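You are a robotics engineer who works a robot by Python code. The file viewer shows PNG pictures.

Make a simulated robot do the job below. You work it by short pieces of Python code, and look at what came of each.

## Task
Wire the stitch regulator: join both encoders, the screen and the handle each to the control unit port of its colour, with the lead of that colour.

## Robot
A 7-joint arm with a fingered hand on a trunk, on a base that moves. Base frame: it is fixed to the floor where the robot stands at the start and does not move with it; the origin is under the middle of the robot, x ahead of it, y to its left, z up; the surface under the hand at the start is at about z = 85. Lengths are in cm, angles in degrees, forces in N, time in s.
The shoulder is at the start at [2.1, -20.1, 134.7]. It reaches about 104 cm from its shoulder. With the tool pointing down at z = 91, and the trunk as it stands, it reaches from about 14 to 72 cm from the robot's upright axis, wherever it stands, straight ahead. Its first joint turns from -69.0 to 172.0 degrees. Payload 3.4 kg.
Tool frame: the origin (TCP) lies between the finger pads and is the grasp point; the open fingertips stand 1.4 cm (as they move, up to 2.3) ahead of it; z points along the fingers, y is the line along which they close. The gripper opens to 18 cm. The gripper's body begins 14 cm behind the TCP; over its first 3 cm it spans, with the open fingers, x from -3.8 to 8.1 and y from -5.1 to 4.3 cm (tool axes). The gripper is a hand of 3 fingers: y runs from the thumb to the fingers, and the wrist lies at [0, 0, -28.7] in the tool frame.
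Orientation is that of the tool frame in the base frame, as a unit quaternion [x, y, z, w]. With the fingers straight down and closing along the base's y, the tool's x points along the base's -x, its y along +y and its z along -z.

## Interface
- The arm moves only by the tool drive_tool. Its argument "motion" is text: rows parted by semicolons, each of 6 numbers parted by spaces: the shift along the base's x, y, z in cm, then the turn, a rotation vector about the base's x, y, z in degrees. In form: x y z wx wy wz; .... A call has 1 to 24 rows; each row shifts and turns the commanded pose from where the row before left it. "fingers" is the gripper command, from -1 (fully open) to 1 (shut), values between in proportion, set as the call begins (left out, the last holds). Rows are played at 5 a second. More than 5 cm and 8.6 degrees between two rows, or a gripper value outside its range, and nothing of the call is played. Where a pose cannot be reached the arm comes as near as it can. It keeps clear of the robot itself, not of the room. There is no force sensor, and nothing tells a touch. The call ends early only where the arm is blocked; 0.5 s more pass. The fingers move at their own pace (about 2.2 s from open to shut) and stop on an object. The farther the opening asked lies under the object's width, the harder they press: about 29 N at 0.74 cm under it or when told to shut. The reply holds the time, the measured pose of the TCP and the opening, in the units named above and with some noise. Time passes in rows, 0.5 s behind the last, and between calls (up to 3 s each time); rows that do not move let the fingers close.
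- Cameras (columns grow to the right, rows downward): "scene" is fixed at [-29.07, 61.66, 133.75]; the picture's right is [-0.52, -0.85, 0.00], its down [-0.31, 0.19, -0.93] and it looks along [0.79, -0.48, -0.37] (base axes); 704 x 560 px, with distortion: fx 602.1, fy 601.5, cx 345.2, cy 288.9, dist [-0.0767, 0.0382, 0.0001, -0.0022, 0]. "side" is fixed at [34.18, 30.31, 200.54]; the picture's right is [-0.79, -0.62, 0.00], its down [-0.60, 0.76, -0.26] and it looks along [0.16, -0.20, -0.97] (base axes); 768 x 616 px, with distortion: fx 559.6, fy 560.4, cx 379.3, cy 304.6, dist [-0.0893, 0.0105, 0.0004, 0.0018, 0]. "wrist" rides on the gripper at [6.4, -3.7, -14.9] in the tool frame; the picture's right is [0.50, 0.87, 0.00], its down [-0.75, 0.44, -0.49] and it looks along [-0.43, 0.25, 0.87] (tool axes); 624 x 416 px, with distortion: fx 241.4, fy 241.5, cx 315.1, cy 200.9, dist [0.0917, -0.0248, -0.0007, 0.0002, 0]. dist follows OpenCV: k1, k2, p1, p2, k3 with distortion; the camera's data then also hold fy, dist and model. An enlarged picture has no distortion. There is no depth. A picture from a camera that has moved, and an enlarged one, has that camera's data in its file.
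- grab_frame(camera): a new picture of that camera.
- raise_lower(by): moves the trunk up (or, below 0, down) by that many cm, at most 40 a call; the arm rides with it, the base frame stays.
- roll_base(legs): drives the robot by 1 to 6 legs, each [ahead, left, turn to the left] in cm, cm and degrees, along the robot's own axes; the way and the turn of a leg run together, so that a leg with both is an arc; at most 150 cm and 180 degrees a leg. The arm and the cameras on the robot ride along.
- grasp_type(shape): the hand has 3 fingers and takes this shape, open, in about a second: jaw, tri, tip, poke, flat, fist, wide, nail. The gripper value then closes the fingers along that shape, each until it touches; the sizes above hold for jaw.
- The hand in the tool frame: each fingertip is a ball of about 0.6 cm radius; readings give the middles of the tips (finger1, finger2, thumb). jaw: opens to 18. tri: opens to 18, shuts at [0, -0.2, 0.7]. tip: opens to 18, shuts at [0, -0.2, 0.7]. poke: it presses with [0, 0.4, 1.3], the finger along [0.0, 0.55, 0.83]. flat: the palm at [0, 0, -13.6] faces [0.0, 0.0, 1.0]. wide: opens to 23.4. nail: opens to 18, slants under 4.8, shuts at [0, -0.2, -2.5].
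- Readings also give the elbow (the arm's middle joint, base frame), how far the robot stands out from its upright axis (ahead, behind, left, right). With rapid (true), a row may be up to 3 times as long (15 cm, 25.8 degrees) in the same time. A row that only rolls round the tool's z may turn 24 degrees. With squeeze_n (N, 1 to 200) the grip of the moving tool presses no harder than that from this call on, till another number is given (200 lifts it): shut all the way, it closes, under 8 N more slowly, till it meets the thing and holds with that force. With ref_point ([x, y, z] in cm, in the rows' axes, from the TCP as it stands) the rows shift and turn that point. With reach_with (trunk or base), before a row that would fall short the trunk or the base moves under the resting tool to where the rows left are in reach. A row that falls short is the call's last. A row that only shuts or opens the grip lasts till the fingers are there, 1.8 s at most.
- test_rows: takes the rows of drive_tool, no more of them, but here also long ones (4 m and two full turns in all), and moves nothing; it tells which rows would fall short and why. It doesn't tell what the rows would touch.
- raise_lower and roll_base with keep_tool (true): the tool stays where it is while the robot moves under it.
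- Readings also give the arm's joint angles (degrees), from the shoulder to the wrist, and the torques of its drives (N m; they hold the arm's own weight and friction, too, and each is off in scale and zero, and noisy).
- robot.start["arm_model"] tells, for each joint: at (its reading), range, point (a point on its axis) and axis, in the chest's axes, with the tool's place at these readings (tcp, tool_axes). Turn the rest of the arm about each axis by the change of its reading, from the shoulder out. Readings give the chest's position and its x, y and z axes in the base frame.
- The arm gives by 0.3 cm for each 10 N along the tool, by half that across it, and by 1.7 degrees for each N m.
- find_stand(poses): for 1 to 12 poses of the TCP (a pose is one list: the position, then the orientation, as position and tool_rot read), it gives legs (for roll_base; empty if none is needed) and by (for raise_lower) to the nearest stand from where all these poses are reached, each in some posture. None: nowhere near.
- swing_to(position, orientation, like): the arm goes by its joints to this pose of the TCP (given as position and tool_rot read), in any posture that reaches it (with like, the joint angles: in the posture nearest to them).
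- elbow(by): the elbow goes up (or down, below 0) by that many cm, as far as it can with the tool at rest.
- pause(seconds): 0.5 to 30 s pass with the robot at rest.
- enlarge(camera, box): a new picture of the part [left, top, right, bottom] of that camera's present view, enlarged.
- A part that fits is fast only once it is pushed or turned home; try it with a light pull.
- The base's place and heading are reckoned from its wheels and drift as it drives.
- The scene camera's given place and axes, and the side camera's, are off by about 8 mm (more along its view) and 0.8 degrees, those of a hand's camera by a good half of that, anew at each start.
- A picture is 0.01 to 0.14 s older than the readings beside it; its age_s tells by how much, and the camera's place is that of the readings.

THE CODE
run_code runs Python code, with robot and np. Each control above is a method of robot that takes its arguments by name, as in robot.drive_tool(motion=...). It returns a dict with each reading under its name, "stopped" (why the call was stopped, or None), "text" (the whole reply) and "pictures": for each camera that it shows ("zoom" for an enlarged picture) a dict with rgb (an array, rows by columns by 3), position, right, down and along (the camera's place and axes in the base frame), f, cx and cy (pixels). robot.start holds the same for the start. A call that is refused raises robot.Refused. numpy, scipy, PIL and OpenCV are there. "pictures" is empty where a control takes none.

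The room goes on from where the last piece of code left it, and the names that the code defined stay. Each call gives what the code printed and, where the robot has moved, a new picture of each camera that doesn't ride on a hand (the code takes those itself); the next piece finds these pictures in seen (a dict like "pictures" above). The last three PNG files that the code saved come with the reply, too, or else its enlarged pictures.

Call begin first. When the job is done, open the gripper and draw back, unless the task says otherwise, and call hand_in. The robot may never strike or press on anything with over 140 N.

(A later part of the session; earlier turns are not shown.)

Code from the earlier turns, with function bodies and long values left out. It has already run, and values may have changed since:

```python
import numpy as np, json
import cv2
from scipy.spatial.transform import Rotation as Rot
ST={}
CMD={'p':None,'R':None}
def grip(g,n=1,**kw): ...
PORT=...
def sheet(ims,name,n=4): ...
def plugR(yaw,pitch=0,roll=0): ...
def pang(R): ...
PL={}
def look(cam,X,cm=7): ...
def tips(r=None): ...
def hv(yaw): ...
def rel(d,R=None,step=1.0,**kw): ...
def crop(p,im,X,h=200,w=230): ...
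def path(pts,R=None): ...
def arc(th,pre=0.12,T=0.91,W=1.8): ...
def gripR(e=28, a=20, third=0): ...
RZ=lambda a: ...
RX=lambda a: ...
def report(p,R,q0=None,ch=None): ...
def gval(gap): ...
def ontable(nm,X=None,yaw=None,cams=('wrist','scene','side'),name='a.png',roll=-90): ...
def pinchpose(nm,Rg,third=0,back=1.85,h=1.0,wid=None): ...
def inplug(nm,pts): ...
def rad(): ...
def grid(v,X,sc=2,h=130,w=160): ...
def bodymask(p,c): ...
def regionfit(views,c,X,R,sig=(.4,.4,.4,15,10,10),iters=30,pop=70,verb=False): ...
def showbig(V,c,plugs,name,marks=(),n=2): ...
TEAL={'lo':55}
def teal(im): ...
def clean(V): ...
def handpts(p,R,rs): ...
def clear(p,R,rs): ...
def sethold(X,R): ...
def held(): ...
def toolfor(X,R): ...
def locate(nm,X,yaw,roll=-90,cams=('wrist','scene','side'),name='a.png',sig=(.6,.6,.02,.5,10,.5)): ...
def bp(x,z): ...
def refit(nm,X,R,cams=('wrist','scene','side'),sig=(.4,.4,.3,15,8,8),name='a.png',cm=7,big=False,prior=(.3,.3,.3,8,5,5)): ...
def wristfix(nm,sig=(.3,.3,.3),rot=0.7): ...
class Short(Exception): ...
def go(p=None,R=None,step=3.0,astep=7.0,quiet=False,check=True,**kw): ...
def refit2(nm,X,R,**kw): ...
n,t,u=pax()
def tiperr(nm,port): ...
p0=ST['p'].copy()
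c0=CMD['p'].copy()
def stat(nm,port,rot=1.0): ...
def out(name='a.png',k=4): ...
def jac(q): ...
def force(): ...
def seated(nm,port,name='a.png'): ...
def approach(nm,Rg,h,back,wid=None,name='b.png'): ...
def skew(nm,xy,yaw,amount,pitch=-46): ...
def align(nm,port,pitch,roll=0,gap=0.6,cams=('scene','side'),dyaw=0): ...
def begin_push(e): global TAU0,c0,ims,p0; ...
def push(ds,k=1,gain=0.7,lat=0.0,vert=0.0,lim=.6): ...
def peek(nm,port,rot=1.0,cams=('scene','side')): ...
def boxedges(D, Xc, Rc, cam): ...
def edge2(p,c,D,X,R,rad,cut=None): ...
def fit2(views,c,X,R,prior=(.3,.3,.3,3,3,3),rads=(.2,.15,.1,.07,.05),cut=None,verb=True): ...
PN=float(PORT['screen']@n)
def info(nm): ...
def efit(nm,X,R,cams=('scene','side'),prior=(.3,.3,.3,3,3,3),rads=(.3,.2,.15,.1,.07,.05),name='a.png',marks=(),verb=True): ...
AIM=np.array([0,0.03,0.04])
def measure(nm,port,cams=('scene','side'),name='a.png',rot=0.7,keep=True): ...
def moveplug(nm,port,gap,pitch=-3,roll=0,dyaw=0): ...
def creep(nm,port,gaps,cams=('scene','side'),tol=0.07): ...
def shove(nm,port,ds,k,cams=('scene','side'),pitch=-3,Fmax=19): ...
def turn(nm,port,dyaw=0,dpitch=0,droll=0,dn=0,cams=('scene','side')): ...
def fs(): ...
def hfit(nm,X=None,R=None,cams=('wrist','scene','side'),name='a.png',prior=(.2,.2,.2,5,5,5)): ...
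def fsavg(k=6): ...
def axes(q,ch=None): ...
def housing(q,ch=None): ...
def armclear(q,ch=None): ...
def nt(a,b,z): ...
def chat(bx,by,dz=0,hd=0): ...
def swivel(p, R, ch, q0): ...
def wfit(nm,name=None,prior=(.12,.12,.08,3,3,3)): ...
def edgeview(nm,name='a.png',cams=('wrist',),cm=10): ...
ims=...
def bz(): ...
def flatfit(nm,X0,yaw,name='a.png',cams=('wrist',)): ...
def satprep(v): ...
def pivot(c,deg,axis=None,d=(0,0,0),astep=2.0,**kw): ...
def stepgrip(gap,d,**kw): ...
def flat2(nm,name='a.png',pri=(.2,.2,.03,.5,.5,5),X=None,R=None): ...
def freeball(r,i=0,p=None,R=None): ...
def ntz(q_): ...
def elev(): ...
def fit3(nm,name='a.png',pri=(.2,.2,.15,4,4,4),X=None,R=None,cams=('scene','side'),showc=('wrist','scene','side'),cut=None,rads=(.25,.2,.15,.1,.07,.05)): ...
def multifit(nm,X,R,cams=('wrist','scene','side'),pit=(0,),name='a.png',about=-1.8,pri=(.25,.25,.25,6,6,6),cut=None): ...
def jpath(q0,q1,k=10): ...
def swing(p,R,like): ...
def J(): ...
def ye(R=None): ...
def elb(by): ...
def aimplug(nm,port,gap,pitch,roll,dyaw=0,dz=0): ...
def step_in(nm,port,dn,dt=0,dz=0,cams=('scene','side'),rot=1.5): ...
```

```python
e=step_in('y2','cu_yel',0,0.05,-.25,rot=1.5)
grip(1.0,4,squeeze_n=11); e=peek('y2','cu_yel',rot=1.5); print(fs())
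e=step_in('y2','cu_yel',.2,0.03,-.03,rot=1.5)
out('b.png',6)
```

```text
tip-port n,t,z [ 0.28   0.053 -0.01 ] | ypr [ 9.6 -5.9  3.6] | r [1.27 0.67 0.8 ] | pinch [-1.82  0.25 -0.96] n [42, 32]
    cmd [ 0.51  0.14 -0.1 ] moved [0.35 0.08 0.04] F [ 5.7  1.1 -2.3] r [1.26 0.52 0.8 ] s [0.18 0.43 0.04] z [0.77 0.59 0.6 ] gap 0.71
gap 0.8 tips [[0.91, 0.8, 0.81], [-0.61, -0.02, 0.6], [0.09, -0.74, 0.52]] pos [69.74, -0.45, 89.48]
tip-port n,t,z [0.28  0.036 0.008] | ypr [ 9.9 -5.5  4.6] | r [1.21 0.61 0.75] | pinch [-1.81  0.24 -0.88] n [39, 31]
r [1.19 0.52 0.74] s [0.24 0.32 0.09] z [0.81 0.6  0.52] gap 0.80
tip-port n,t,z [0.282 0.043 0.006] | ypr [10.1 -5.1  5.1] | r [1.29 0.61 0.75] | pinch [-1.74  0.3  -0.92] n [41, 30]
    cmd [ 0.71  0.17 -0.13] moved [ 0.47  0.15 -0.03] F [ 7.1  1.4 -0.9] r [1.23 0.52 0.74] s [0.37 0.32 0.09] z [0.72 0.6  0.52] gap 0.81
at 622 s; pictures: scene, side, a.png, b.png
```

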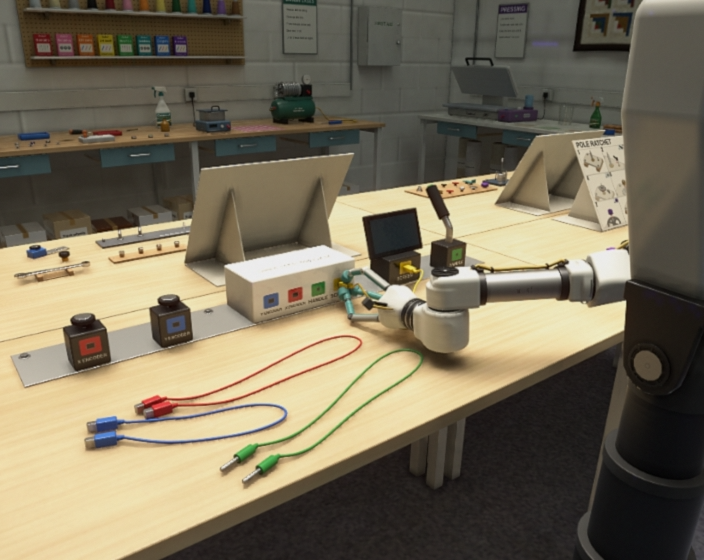

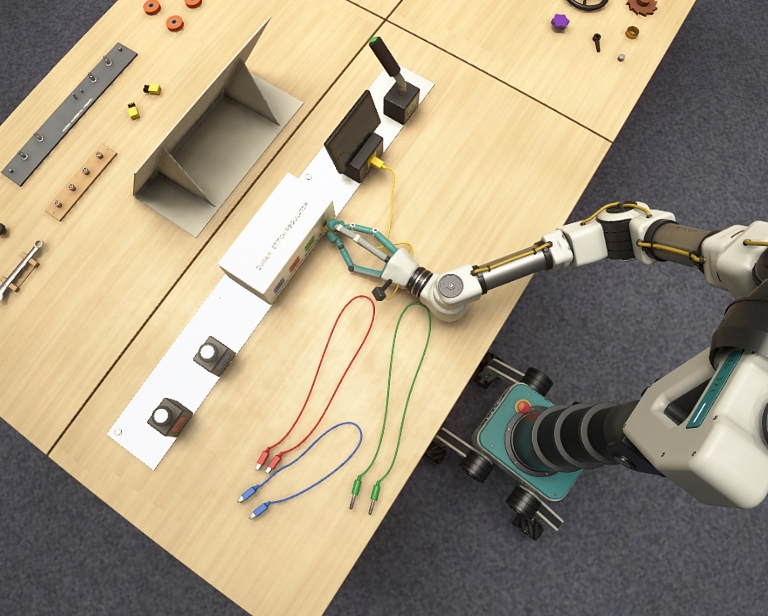

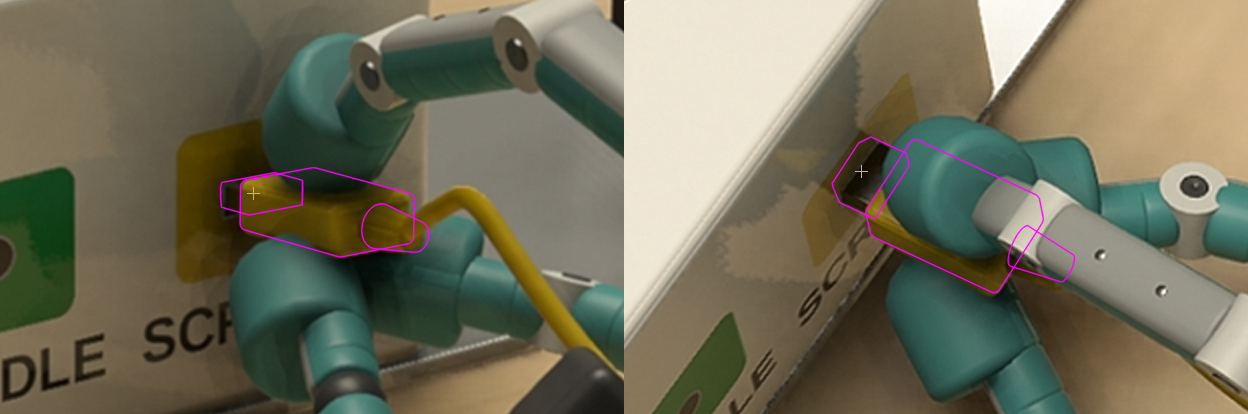

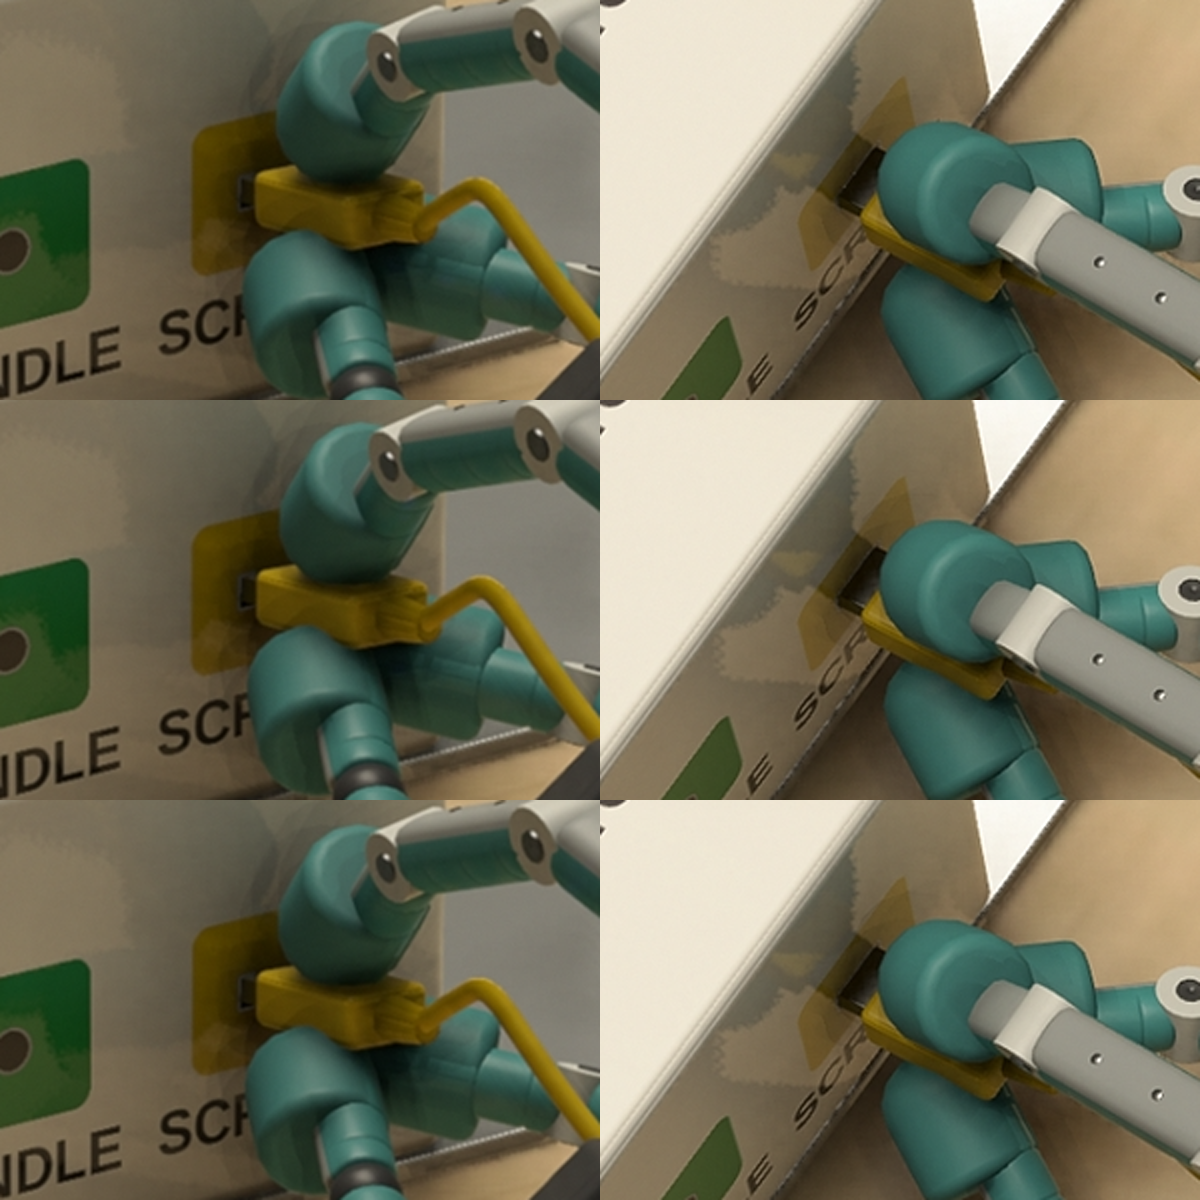

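```python
for i in range(2):
    e=step_in('y2','cu_yel',.2,0.0,-.03,rot=0.7)
out('b.png',4)
```

```text
tip-port n,t,z [0.282 0.031 0.009] | ypr [10.2 -4.8  5.3] | r [1.26 0.58 0.75] | pinch [-1.74  0.35 -0.97] n [43, 30]
    cmd [ 0.91  0.17 -0.16] moved [ 0.5   0.13 -0.06] F [10.3  1.5 -2.4] r [1.19 0.4  0.74] s [0.41 0.42 0.09] z [0.7  0.52 0.52] gap 0.84
tip-port n,t,z [ 0.288  0.03  -0.018] | ypr [10.4 -3.4  5.2] | r [1.26 0.58 0.75] | pinch [-1.55  0.2  -0.98] n [42, 33]
    cmd [ 1.11  0.17 -0.19] moved [ 0.68  0.02 -0.21] F [12.3  1.  -2.3] r [1.19 0.47 0.74] s [0.41 0.35 0.09] z [0.7  0.62 0.52] gap 0.87
at 624 s; pictures: scene, side, a.png, b.png
```

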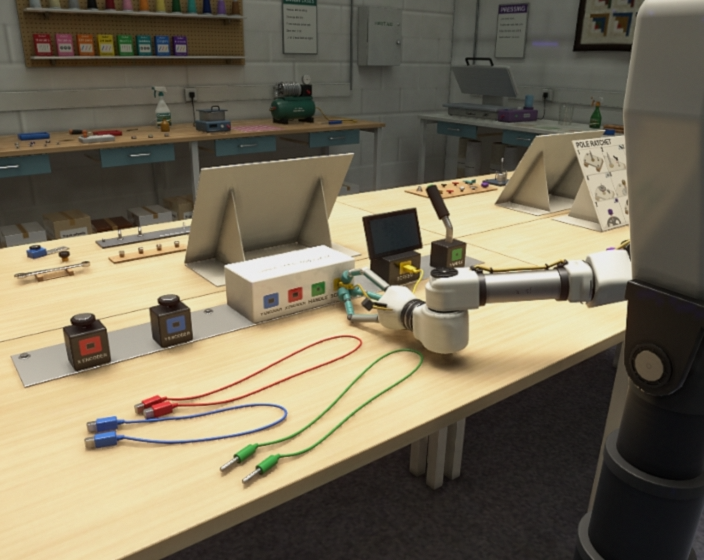

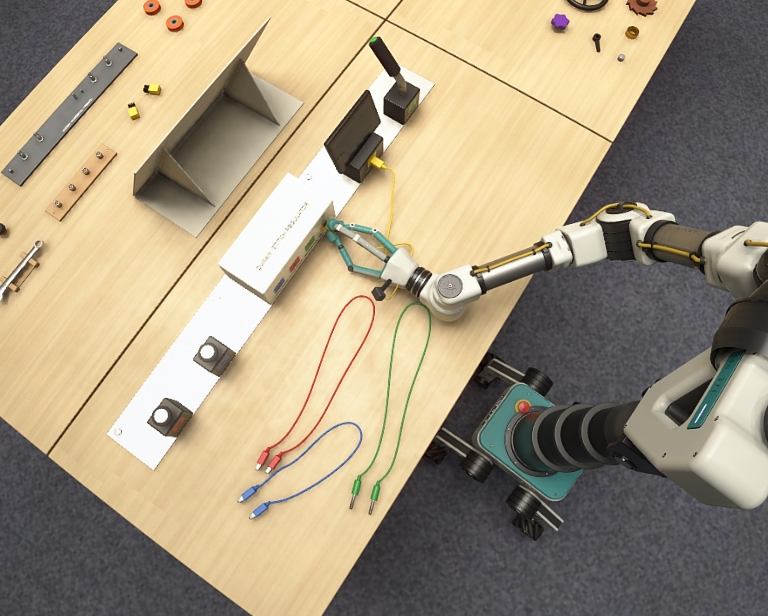

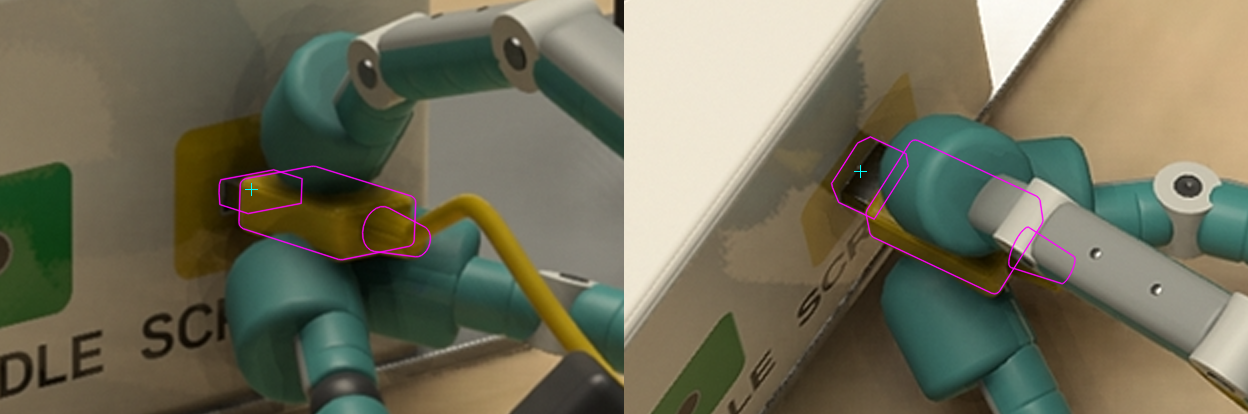

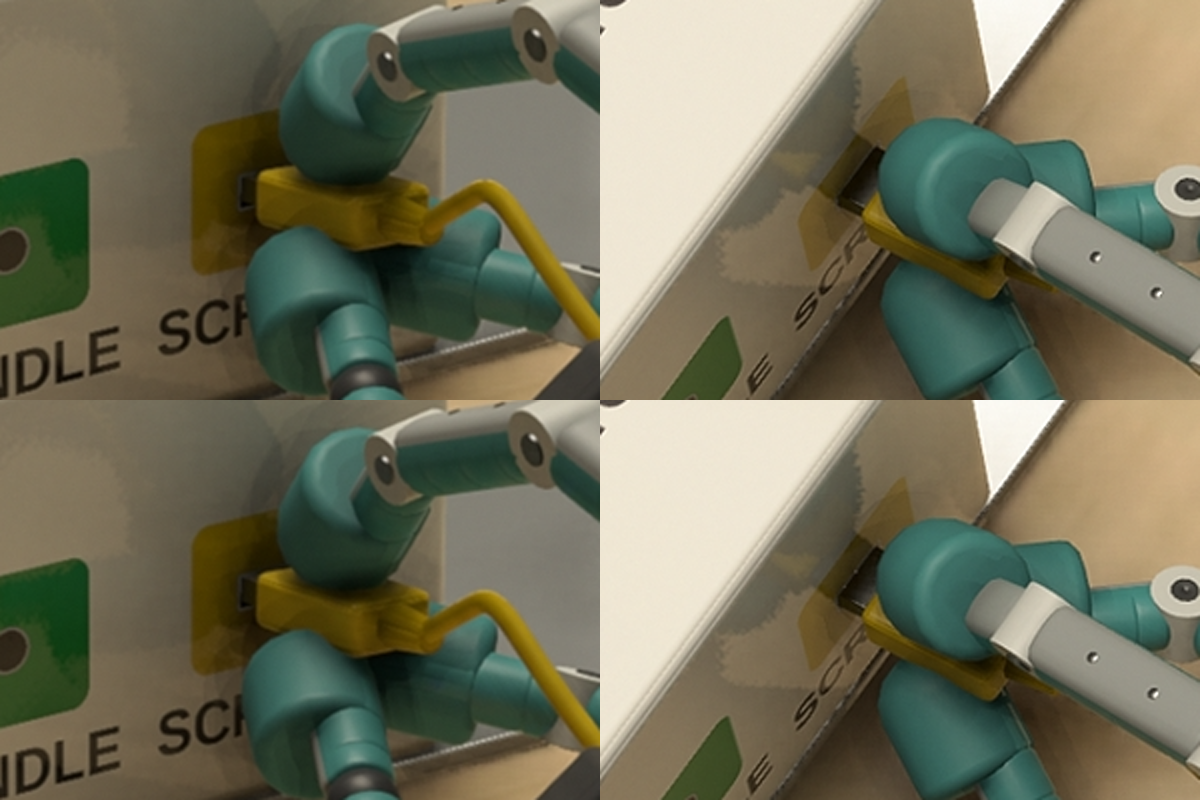

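```python
e=step_in('y2','cu_yel',-.4,-0.05,.05,rot=0.7)
stepgrip(1.45,u*.2,squeeze_n=200); e=peek('y2','cu_yel',rot=3)
out('b.png',4)
```

```text
tip-port n,t,z [0.292 0.041 0.006] | ypr [10.9 -3.   5.3] | r [1.26 0.58 0.75] | pinch [-1.61  0.42 -0.92] n [40, 30]
    cmd [ 0.71  0.12 -0.14] moved [ 0.6   0.22 -0.12] F [ 2.8 -0.1 -0.2] r [1.19 0.47 0.74] s [0.41 0.35 0.09] z [0.7  0.62 0.52] gap 0.86
r [1.31 1.52 1.41] s [-0.12 -0.16 -0.05] z [0.65 0.86 0.83] gap 1.47 [-1.7 -0.4  0.8]
    balls n,t,z [[-1.81, -6.05, -3.55], [-1.76, -7.89, -5.19], [-1.77, -5.36, -5.77]]
tip-port n,t,z [ 0.641 -0.399 -0.182] | ypr [ 4.7 -5.4 -0.1] | r [1.31 1.53 1.41] | pinch [-1.42  0.29 -0.75] n [54, 14]
at 626 s; pictures: scene, side, a.png, b.png
```

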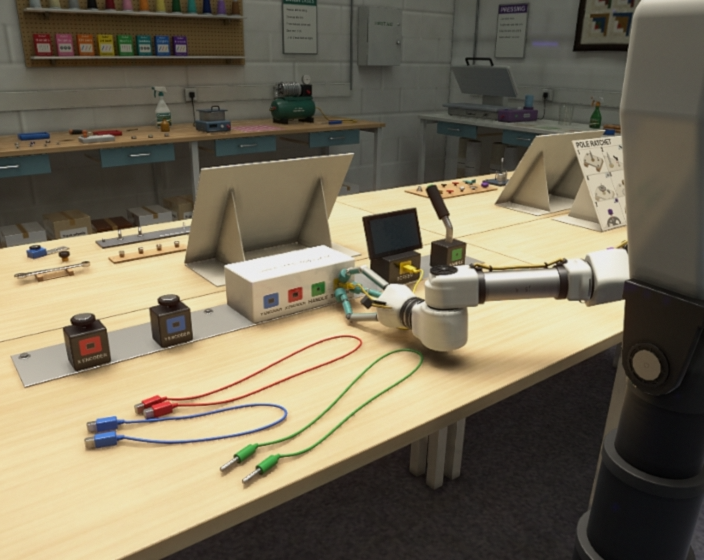

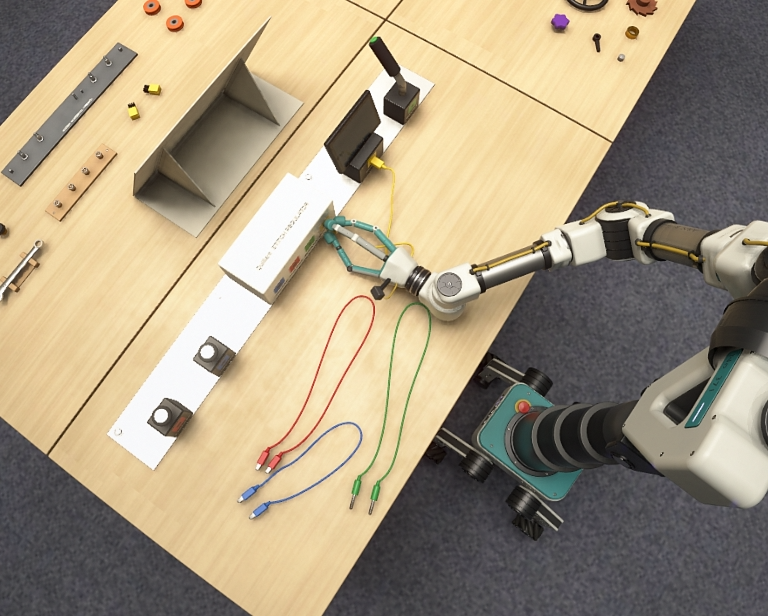

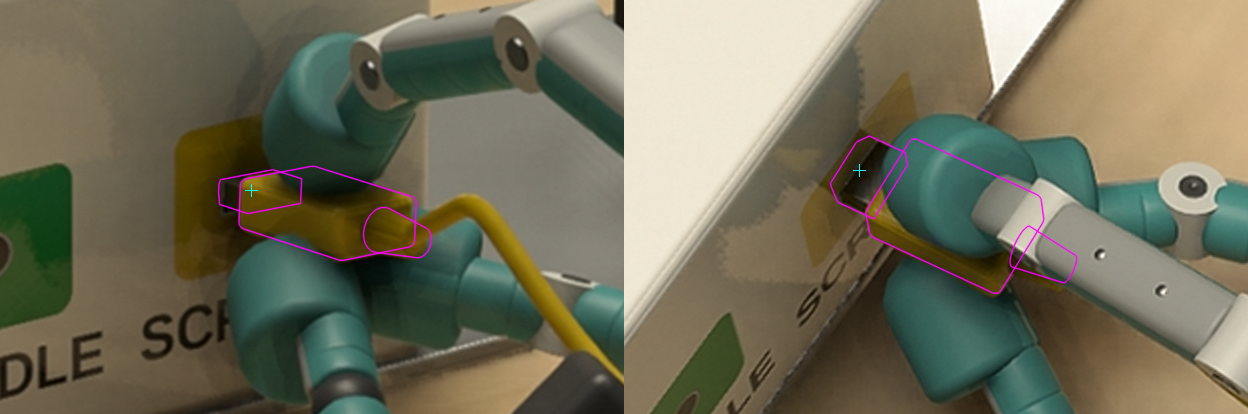

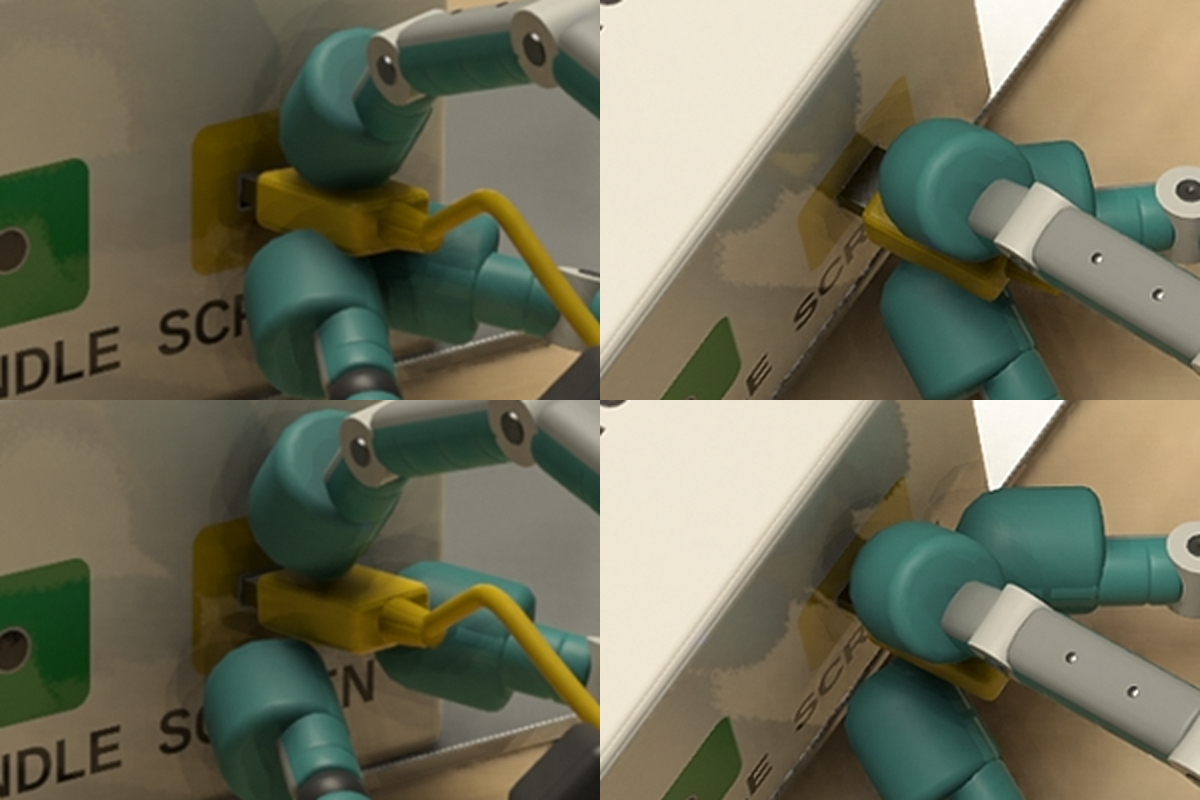

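```python
X0=PORT['cu_yel']-n*.72+t*.0+u*.05
X,R=multifit('y2',X0,plugR(7,-2,2),pit=(0,),cams=('wrist','scene','side'),name='a.png',cut=PN,pri=(.12,.12,.12,3,3,3))
V=[look(k,PORT['cu_yel']-n*.6,3.5) for k in('wrist','scene')]
sheet([V[0]['rgb'],cv2.resize(crop(V[1],V[1]['rgb'],PORT['cu_yel']-n*.8,h=52,w=78),None,fx=4,fy=4,interpolation=cv2.INTER_CUBIC)],'b.png',2)
```

```text
0 [-0.61 -6.55 -4.71] [ 7.6 -4.2 -1.2] 99
tips in plug [[-1.26, 0.53, 1.09], [-1.17, -1.27, -0.59], [-1.02, 1.27, -1.1]] tool z in plug [ 0.998 -0.069  0.   ]
at 626 s; pictures: a.png, b.png
```

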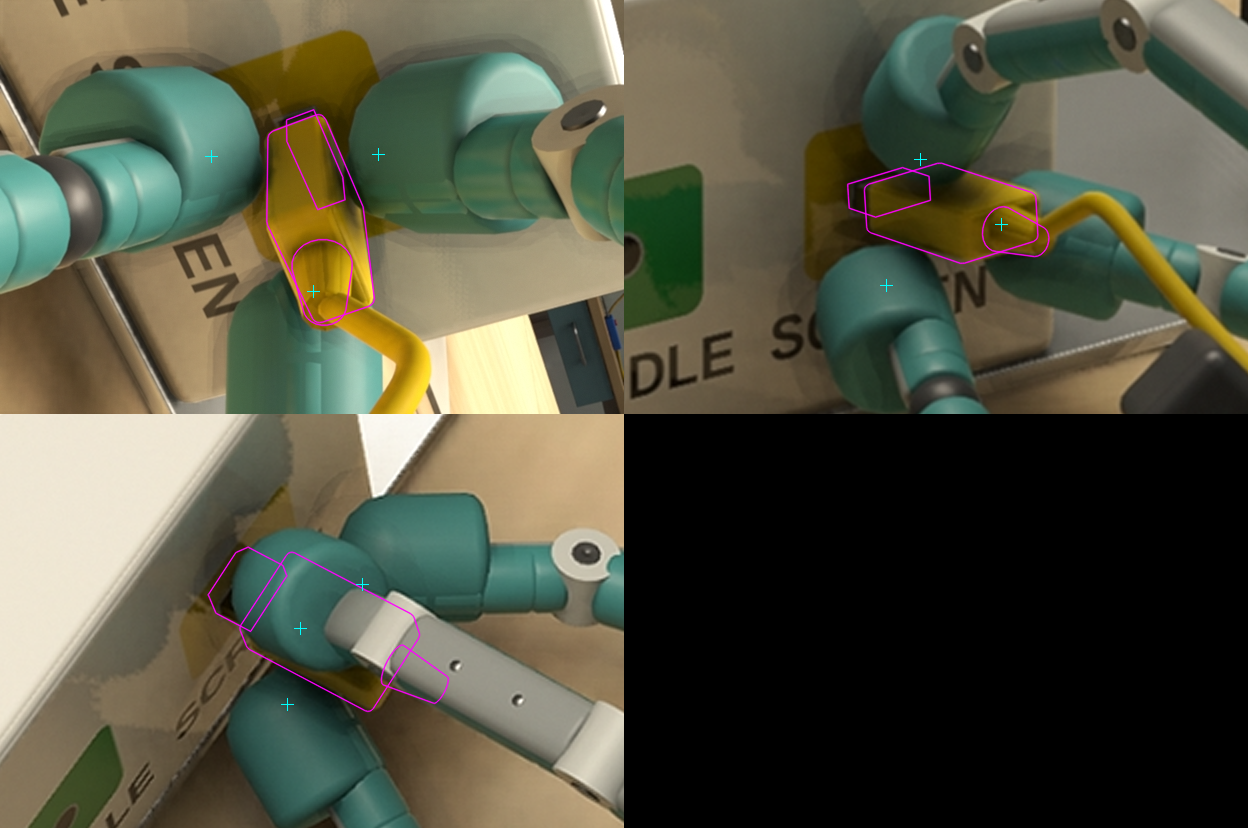

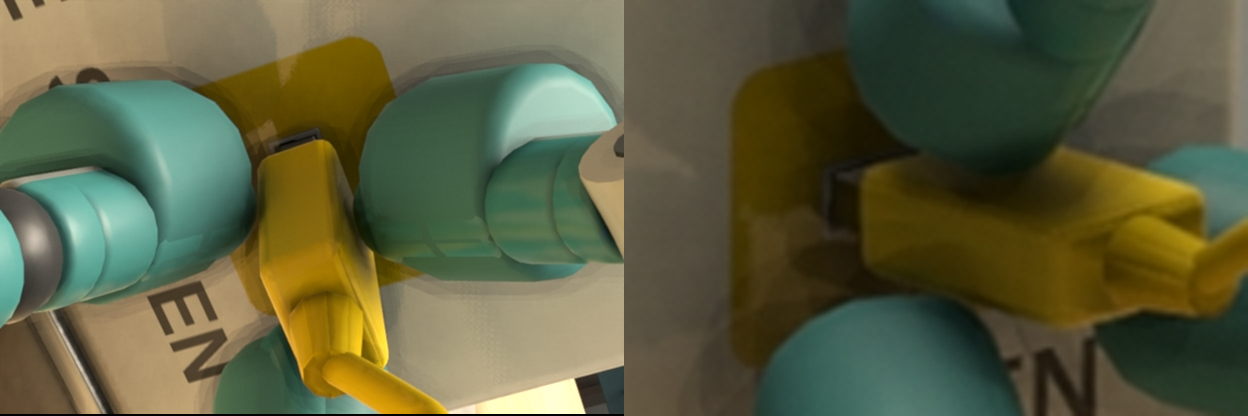

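```python
c_=tips().mean(0)
pivot(c_,5.0,axis=n,d=u*.12-t*.08); print(fs(),bz())
grip(1.0,5,squeeze_n=6); print(fs(),force())
X,R=multifit('y2',X,R,pit=(0,),cams=('wrist','scene','side'),name='a.png',cut=PN,pri=(.12,.12,.12,4,4,4)); sethold(X,R); print(tiperr('y2','cu_yel')-AIM)
```

```text
r [1.31 1.39 1.41] s [-0.04  0.03 -0.05] z [0.73 0.69 0.83] gap 1.38 balls n,t,z [[-1.79, -6.46, -3.44], [-2.0, -7.87, -5.35], [-1.84, -5.49, -5.6]]
gap 0.97 tips [[0.97, 0.63, 0.77], [-0.88, 0.47, 0.72], [-0.03, -1.0, 0.7]] pos [70.2, -0.52, 89.61]
r [1.16 1.   1.  ] s [ 0.06  0.03 -0.03] z [0.77 0.72 0.7 ] gap 0.97 [0.8 0.8 0.7]
0 [-0.71 -6.59 -4.75] [ 4.5 -8.   6.7] 81
tips in plug [[-1.21, 0.09, 0.94], [-1.16, -1.03, -0.54], [-1.16, 0.64, -0.89]] tool z in plug [0.998 0.002 0.064]
[ 0.214 -0.08  -0.113]
at 628 s; pictures: scene, side, a.png
```

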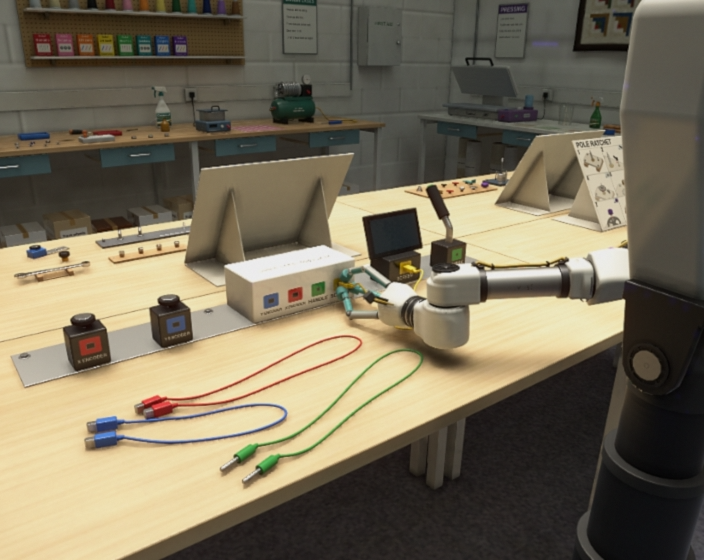

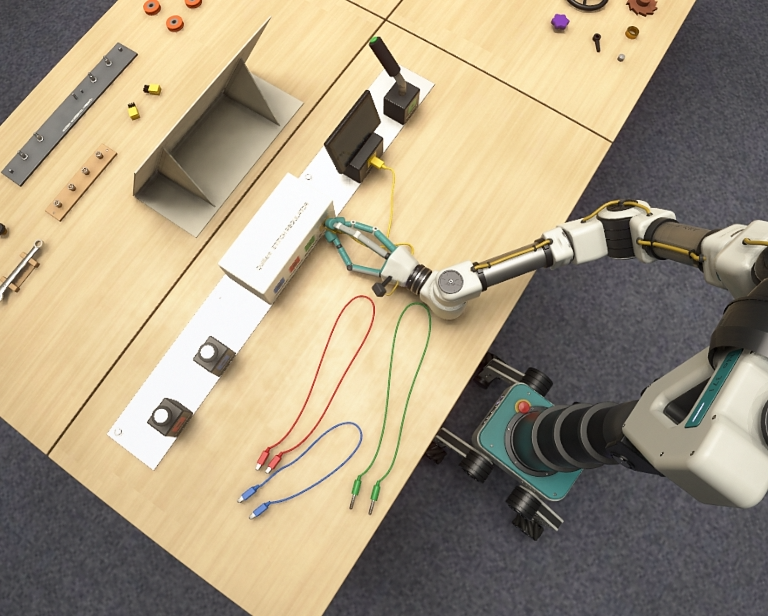

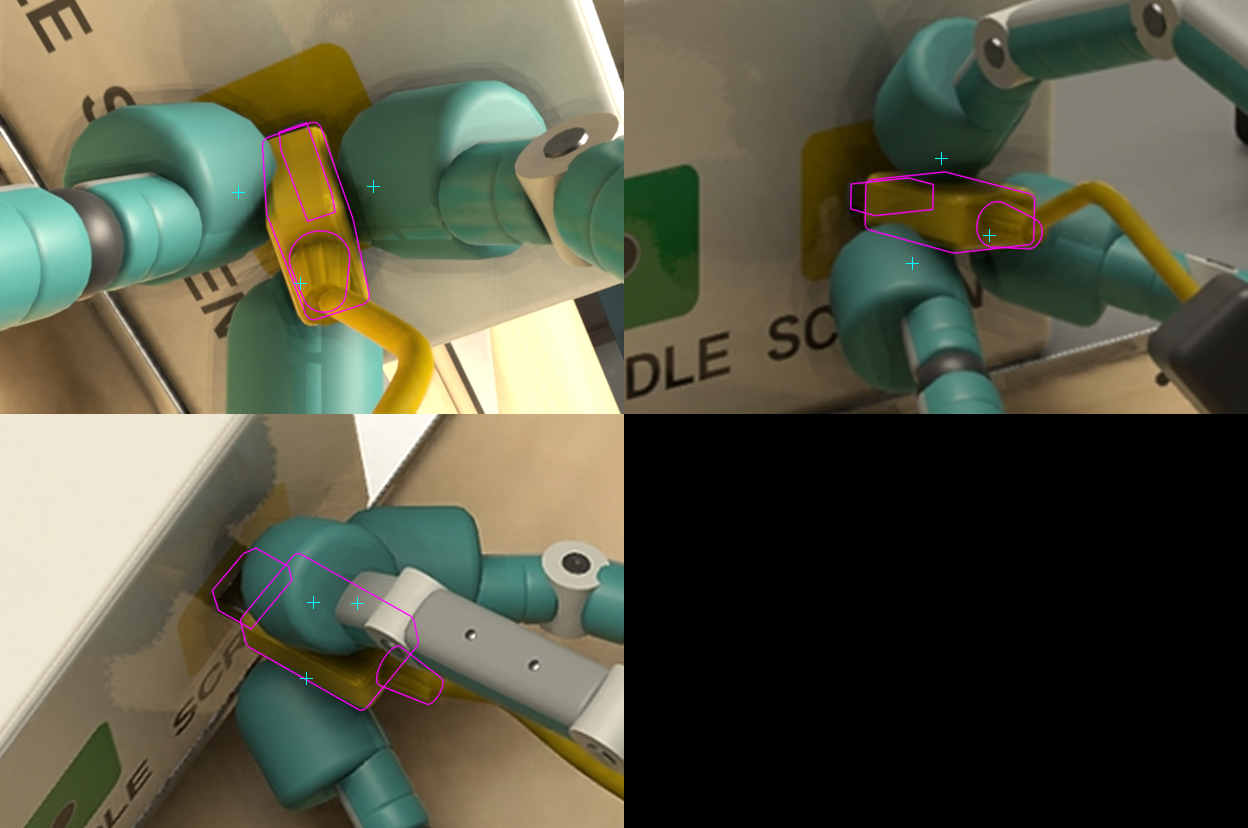

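```python
def m3(nm,port,name='a.png',pri=(.12,.12,.12,3,3,3),cams=('wrist','scene','side'),mix=0.5):
    Xp,Rp_=PL[nm]; Xh,Rh=held(); X0=Xp+(Xh-Xp)*mix; R0_=Rot.from_rotvec((Rh*Rp_.inv()).as_rotvec()*mix)*Rp_
    TEAL['lo']=74 if nm[0]=='g' else 55
    V=[satprep(look(k,X0-R0_.apply([1.0,0,0]),6)) for k in cams]; ST['V']=V
    X,R=fit2(V,nm[0],X0,R0_,prior=pri,rads=(.2,.15,.1,.07,.05),verb=False,cut=PN-.25); PL[nm]=(X,R); sethold(X,R)
    e=tiperr(nm,port)-AIM; print('tip',e.round(2),'ypr',pang(R).round(1),'balls',inplug(nm,tips()).round(2).tolist(),'n',[len(v['_E']) for v in V])
    if name: showbig(V,nm[0],[(X,R)],name,marks=tips())
    return e
pivot(X,-6.0,axis=n,d=-u*.12+t*.05); print(fs(),force(),clear(ST['p'],ST['R'],rad()))
e=m3('y2','cu_yel',mix=0.8)
```

```text
r [1.16 1.   1.  ] s [ 0.06  0.03 -0.03] z [0.77 0.72 0.7 ] gap 0.94 [ 1.4  0.9 -0.2] balls [4.97 3.52 3.18] knuckles [10.18  2.28  0.28] cam 5.4 wrist -1.5
tip [0.24 0.1  0.05] ypr [ 5.  -3.5  6.3] balls [[-1.14, 0.15, 0.86], [-1.23, -1.11, -0.51], [-1.21, 0.52, -1.01]] n [37, 18, 24]
at 630 s; pictures: scene, side, a.png
```

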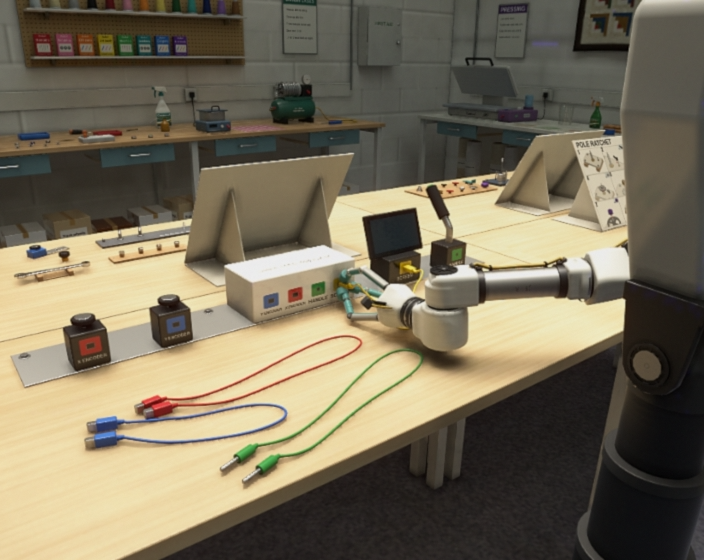

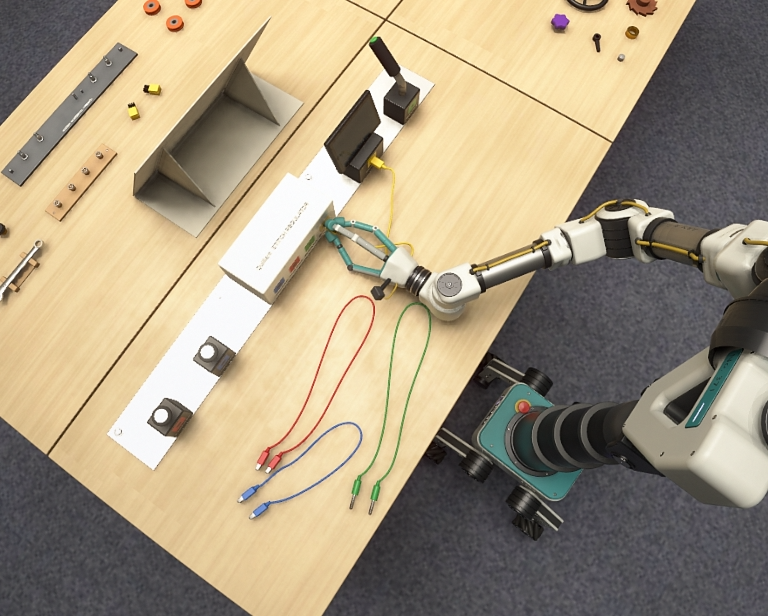

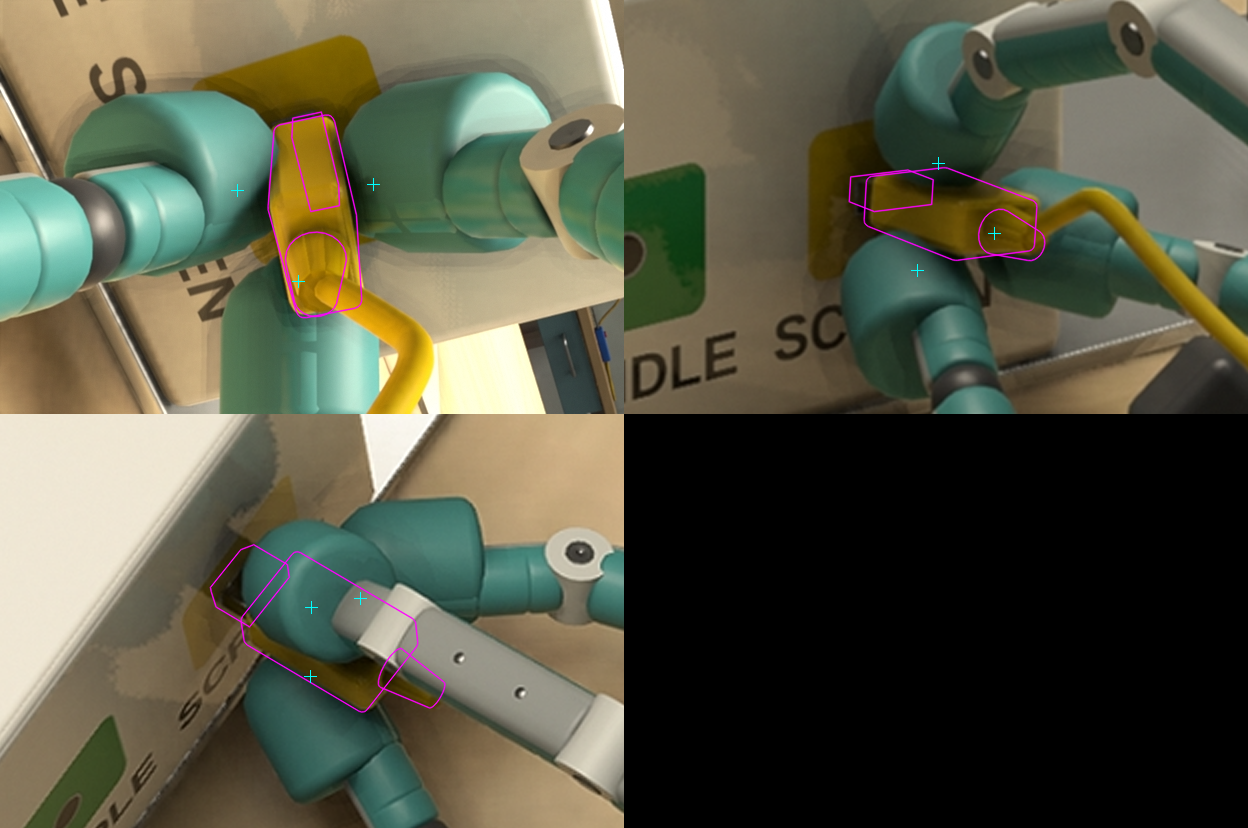

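```python
def pstep(nm,port,dn,dt=0,dz=0,name=None,**kw):
    rel(n*dn+t*dt+u*dz,step=.1); e=m3(nm,port,name=name,**kw); dc=CMD['p']-c0; dp=ST['p']-p0
    print('    cmd',np.round([dc@n,dc@t,dc[2]],2),'moved',np.round([dp@n,dp@t,dp[2]],2),'F',force(),fs())
    ims.extend([crop(v,v['rgb'],PORT[port]-n,h=100,w=150) for v in ST['V'] if v['cam']!='wrist']); return e
e=pstep('y2','cu_yel',.2,mix=.3)
grip(1.0,4,squeeze_n=16); print(fs())
for i in range(2):
    e=pstep('y2','cu_yel',.22,mix=.3,name='a.png')
out('b.png',6)
```

```text
tip [0.18 0.05 0.07] ypr [ 4.  -3.2  7.4] balls [[-1.12, 0.04, 1.04], [-1.14, -1.0, -0.51], [-1.24, 0.42, -0.91]] n [35, 18, 26]
    cmd [0.91 0.08 0.07] moved [0.85 0.07 0.14] F [ 7.   2.4 -1.8] r [1.24 0.9  0.91] s [ 0.21  0.13 -0.04] z [0.73 0.74 0.63] gap 1.04
gap 1.02 tips [[0.88, 0.54, 0.73], [-0.7, 0.34, 0.54], [-0.04, -0.79, 0.6]] pos [70.23, -0.47, 89.41]
r [1.03 0.78 0.79] s [ 0.03  0.06 -0.04] z [0.73 0.54 0.6 ] gap 1.02
tip [0.12 0.18 0.11] ypr [ 5.9 -3.3  7.7] balls [[-1.06, -0.09, 0.77], [-1.11, -1.13, -0.59], [-1.18, 0.12, -0.9]] n [29, 11, 15]
    cmd [1.13 0.08 0.07] moved [ 0.93 -0.04 -0.06] F [ 7.8  2.7 -0.7] r [1.21 0.8  0.67] s [0.13 0.01 0.04] z [0.64 0.64 0.52] gap 1.05
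tip [0.11 0.24 0.14] ypr [ 7.6 -3.3  6.8] balls [[-1.04, -0.09, 0.74], [-1.12, -1.11, -0.64], [-1.15, 0.15, -0.92]] n [29, 11, 15]
    cmd [1.35 0.08 0.07] moved [ 0.95 -0.03 -0.06] F [10.   2.6 -0. ] r [1.21 0.8  0.67] s [0.13 0.01 0.04] z [0.64 0.64 0.52] gap 1.02
at 633 s; pictures: scene, side, a.png, b.png
```

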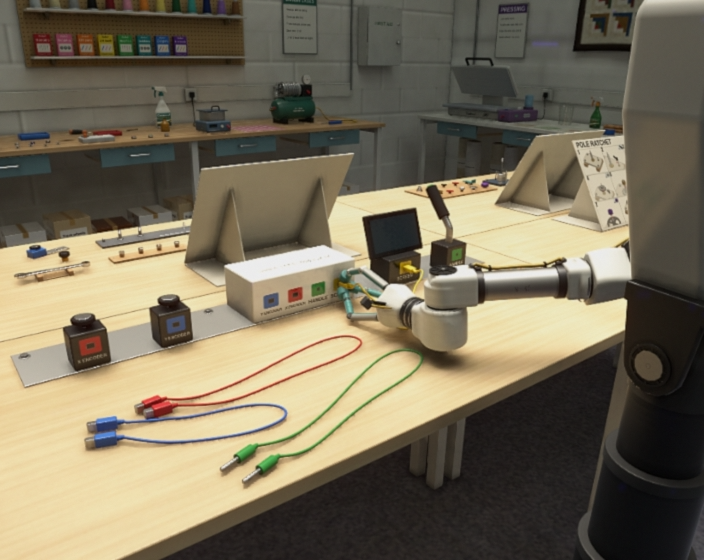

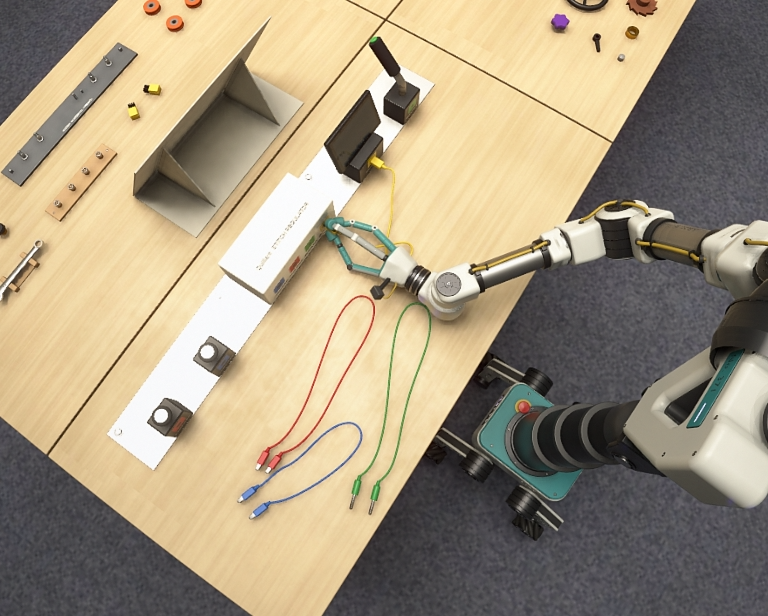

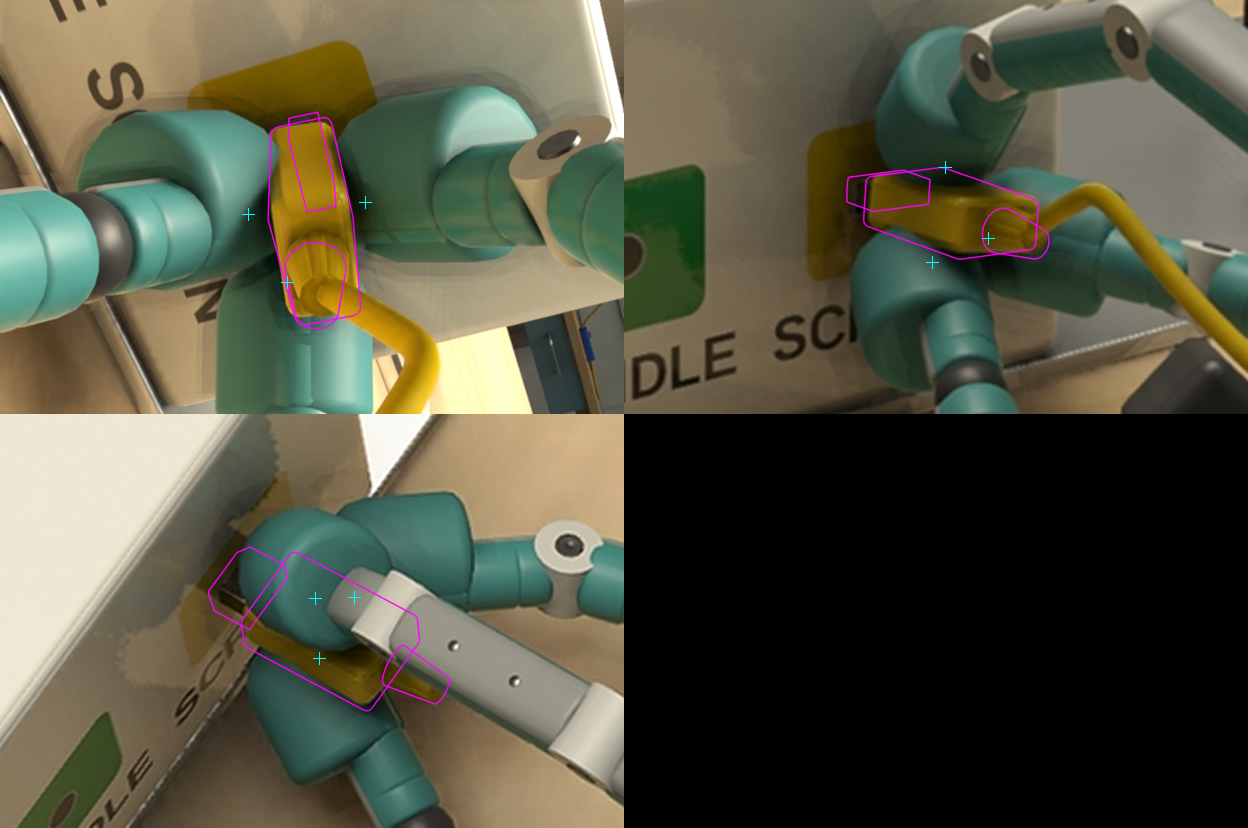

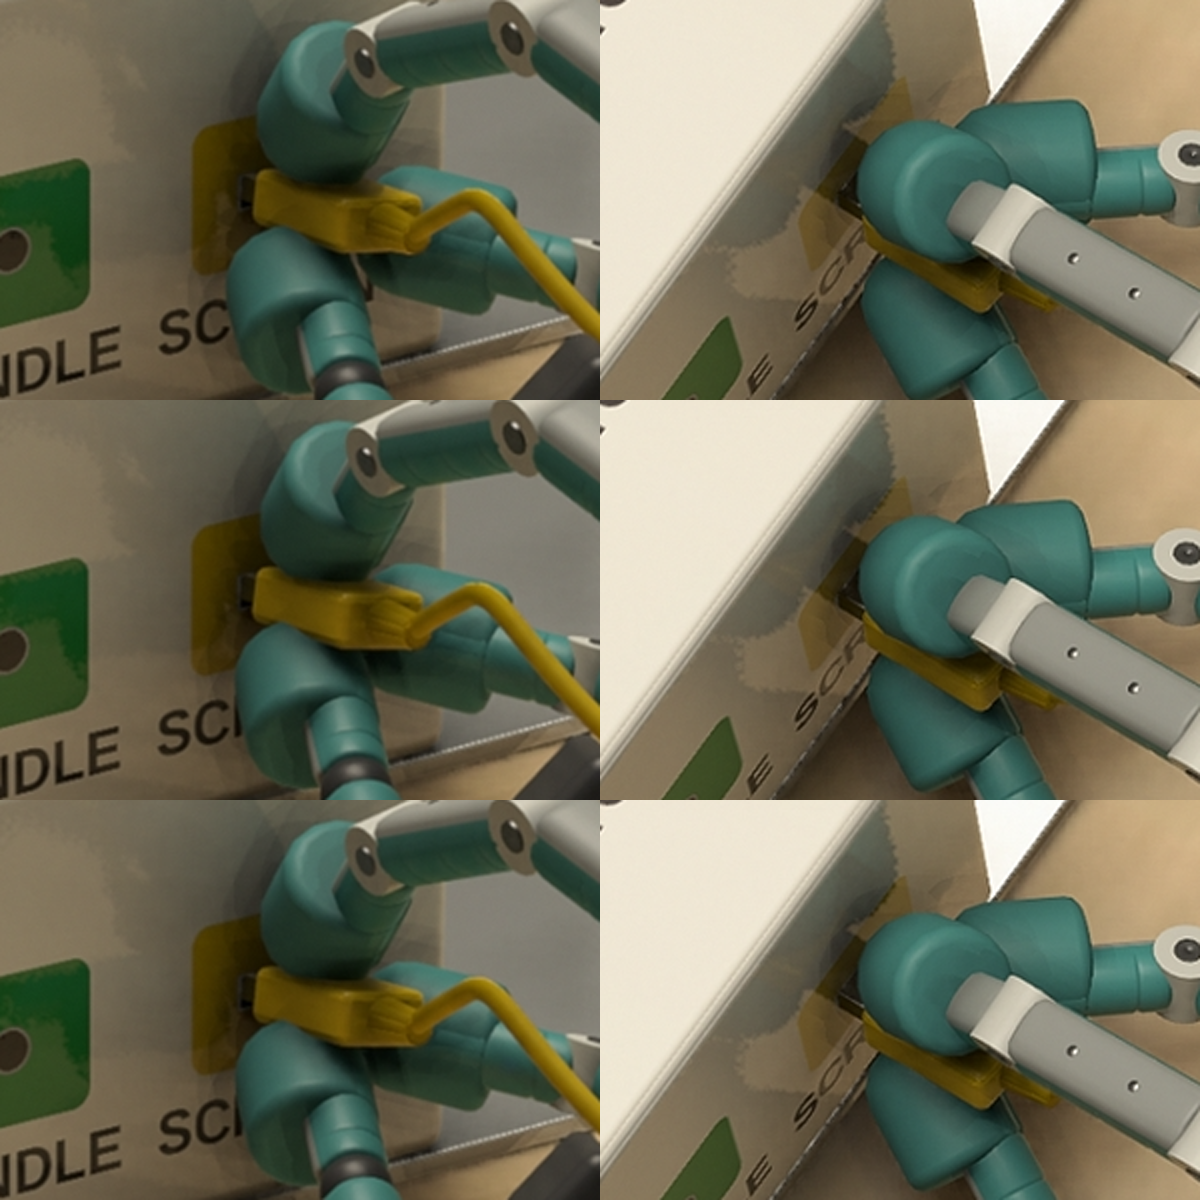

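```python
rel(-n*.35,step=.1); grip(1.0,5,squeeze_n=3); print(fs())
X0=PORT['cu_yel']-n*.8+u*.07; PL['y2']=(X0,plugR(5,-5,5)); sethold(*PL['y2'])
e=m3('y2','cu_yel',name='a.png',pri=(.15,.15,.15,5,4,4)); print(force())
ims.extend([crop(v,v['rgb'],PORT['cu_yel']-n,h=100,w=150) for v in ST['V'] if v['cam']!='wrist']); out('b.png',2)
```

```text
gap 0.91 tips [[0.98, 0.71, 0.79], [-0.81, 0.37, 0.69], [0.02, -0.88, 0.71]] pos [70.26, -0.47, 89.56]
r [1.2  0.89 0.88] s [0.12 0.08 0.02] z [0.79 0.69 0.71] gap 0.91
tip [0.14 0.02 0.1 ] ypr [ 3.6 -4.   6.5] balls [[-0.96, 0.05, 0.89], [-1.07, -1.04, -0.56], [-1.05, 0.41, -0.93]] n [37, 16, 21]
[ 7.5  2.4 -0. ]
at 636 s; pictures: scene, side, a.png, b.png
```

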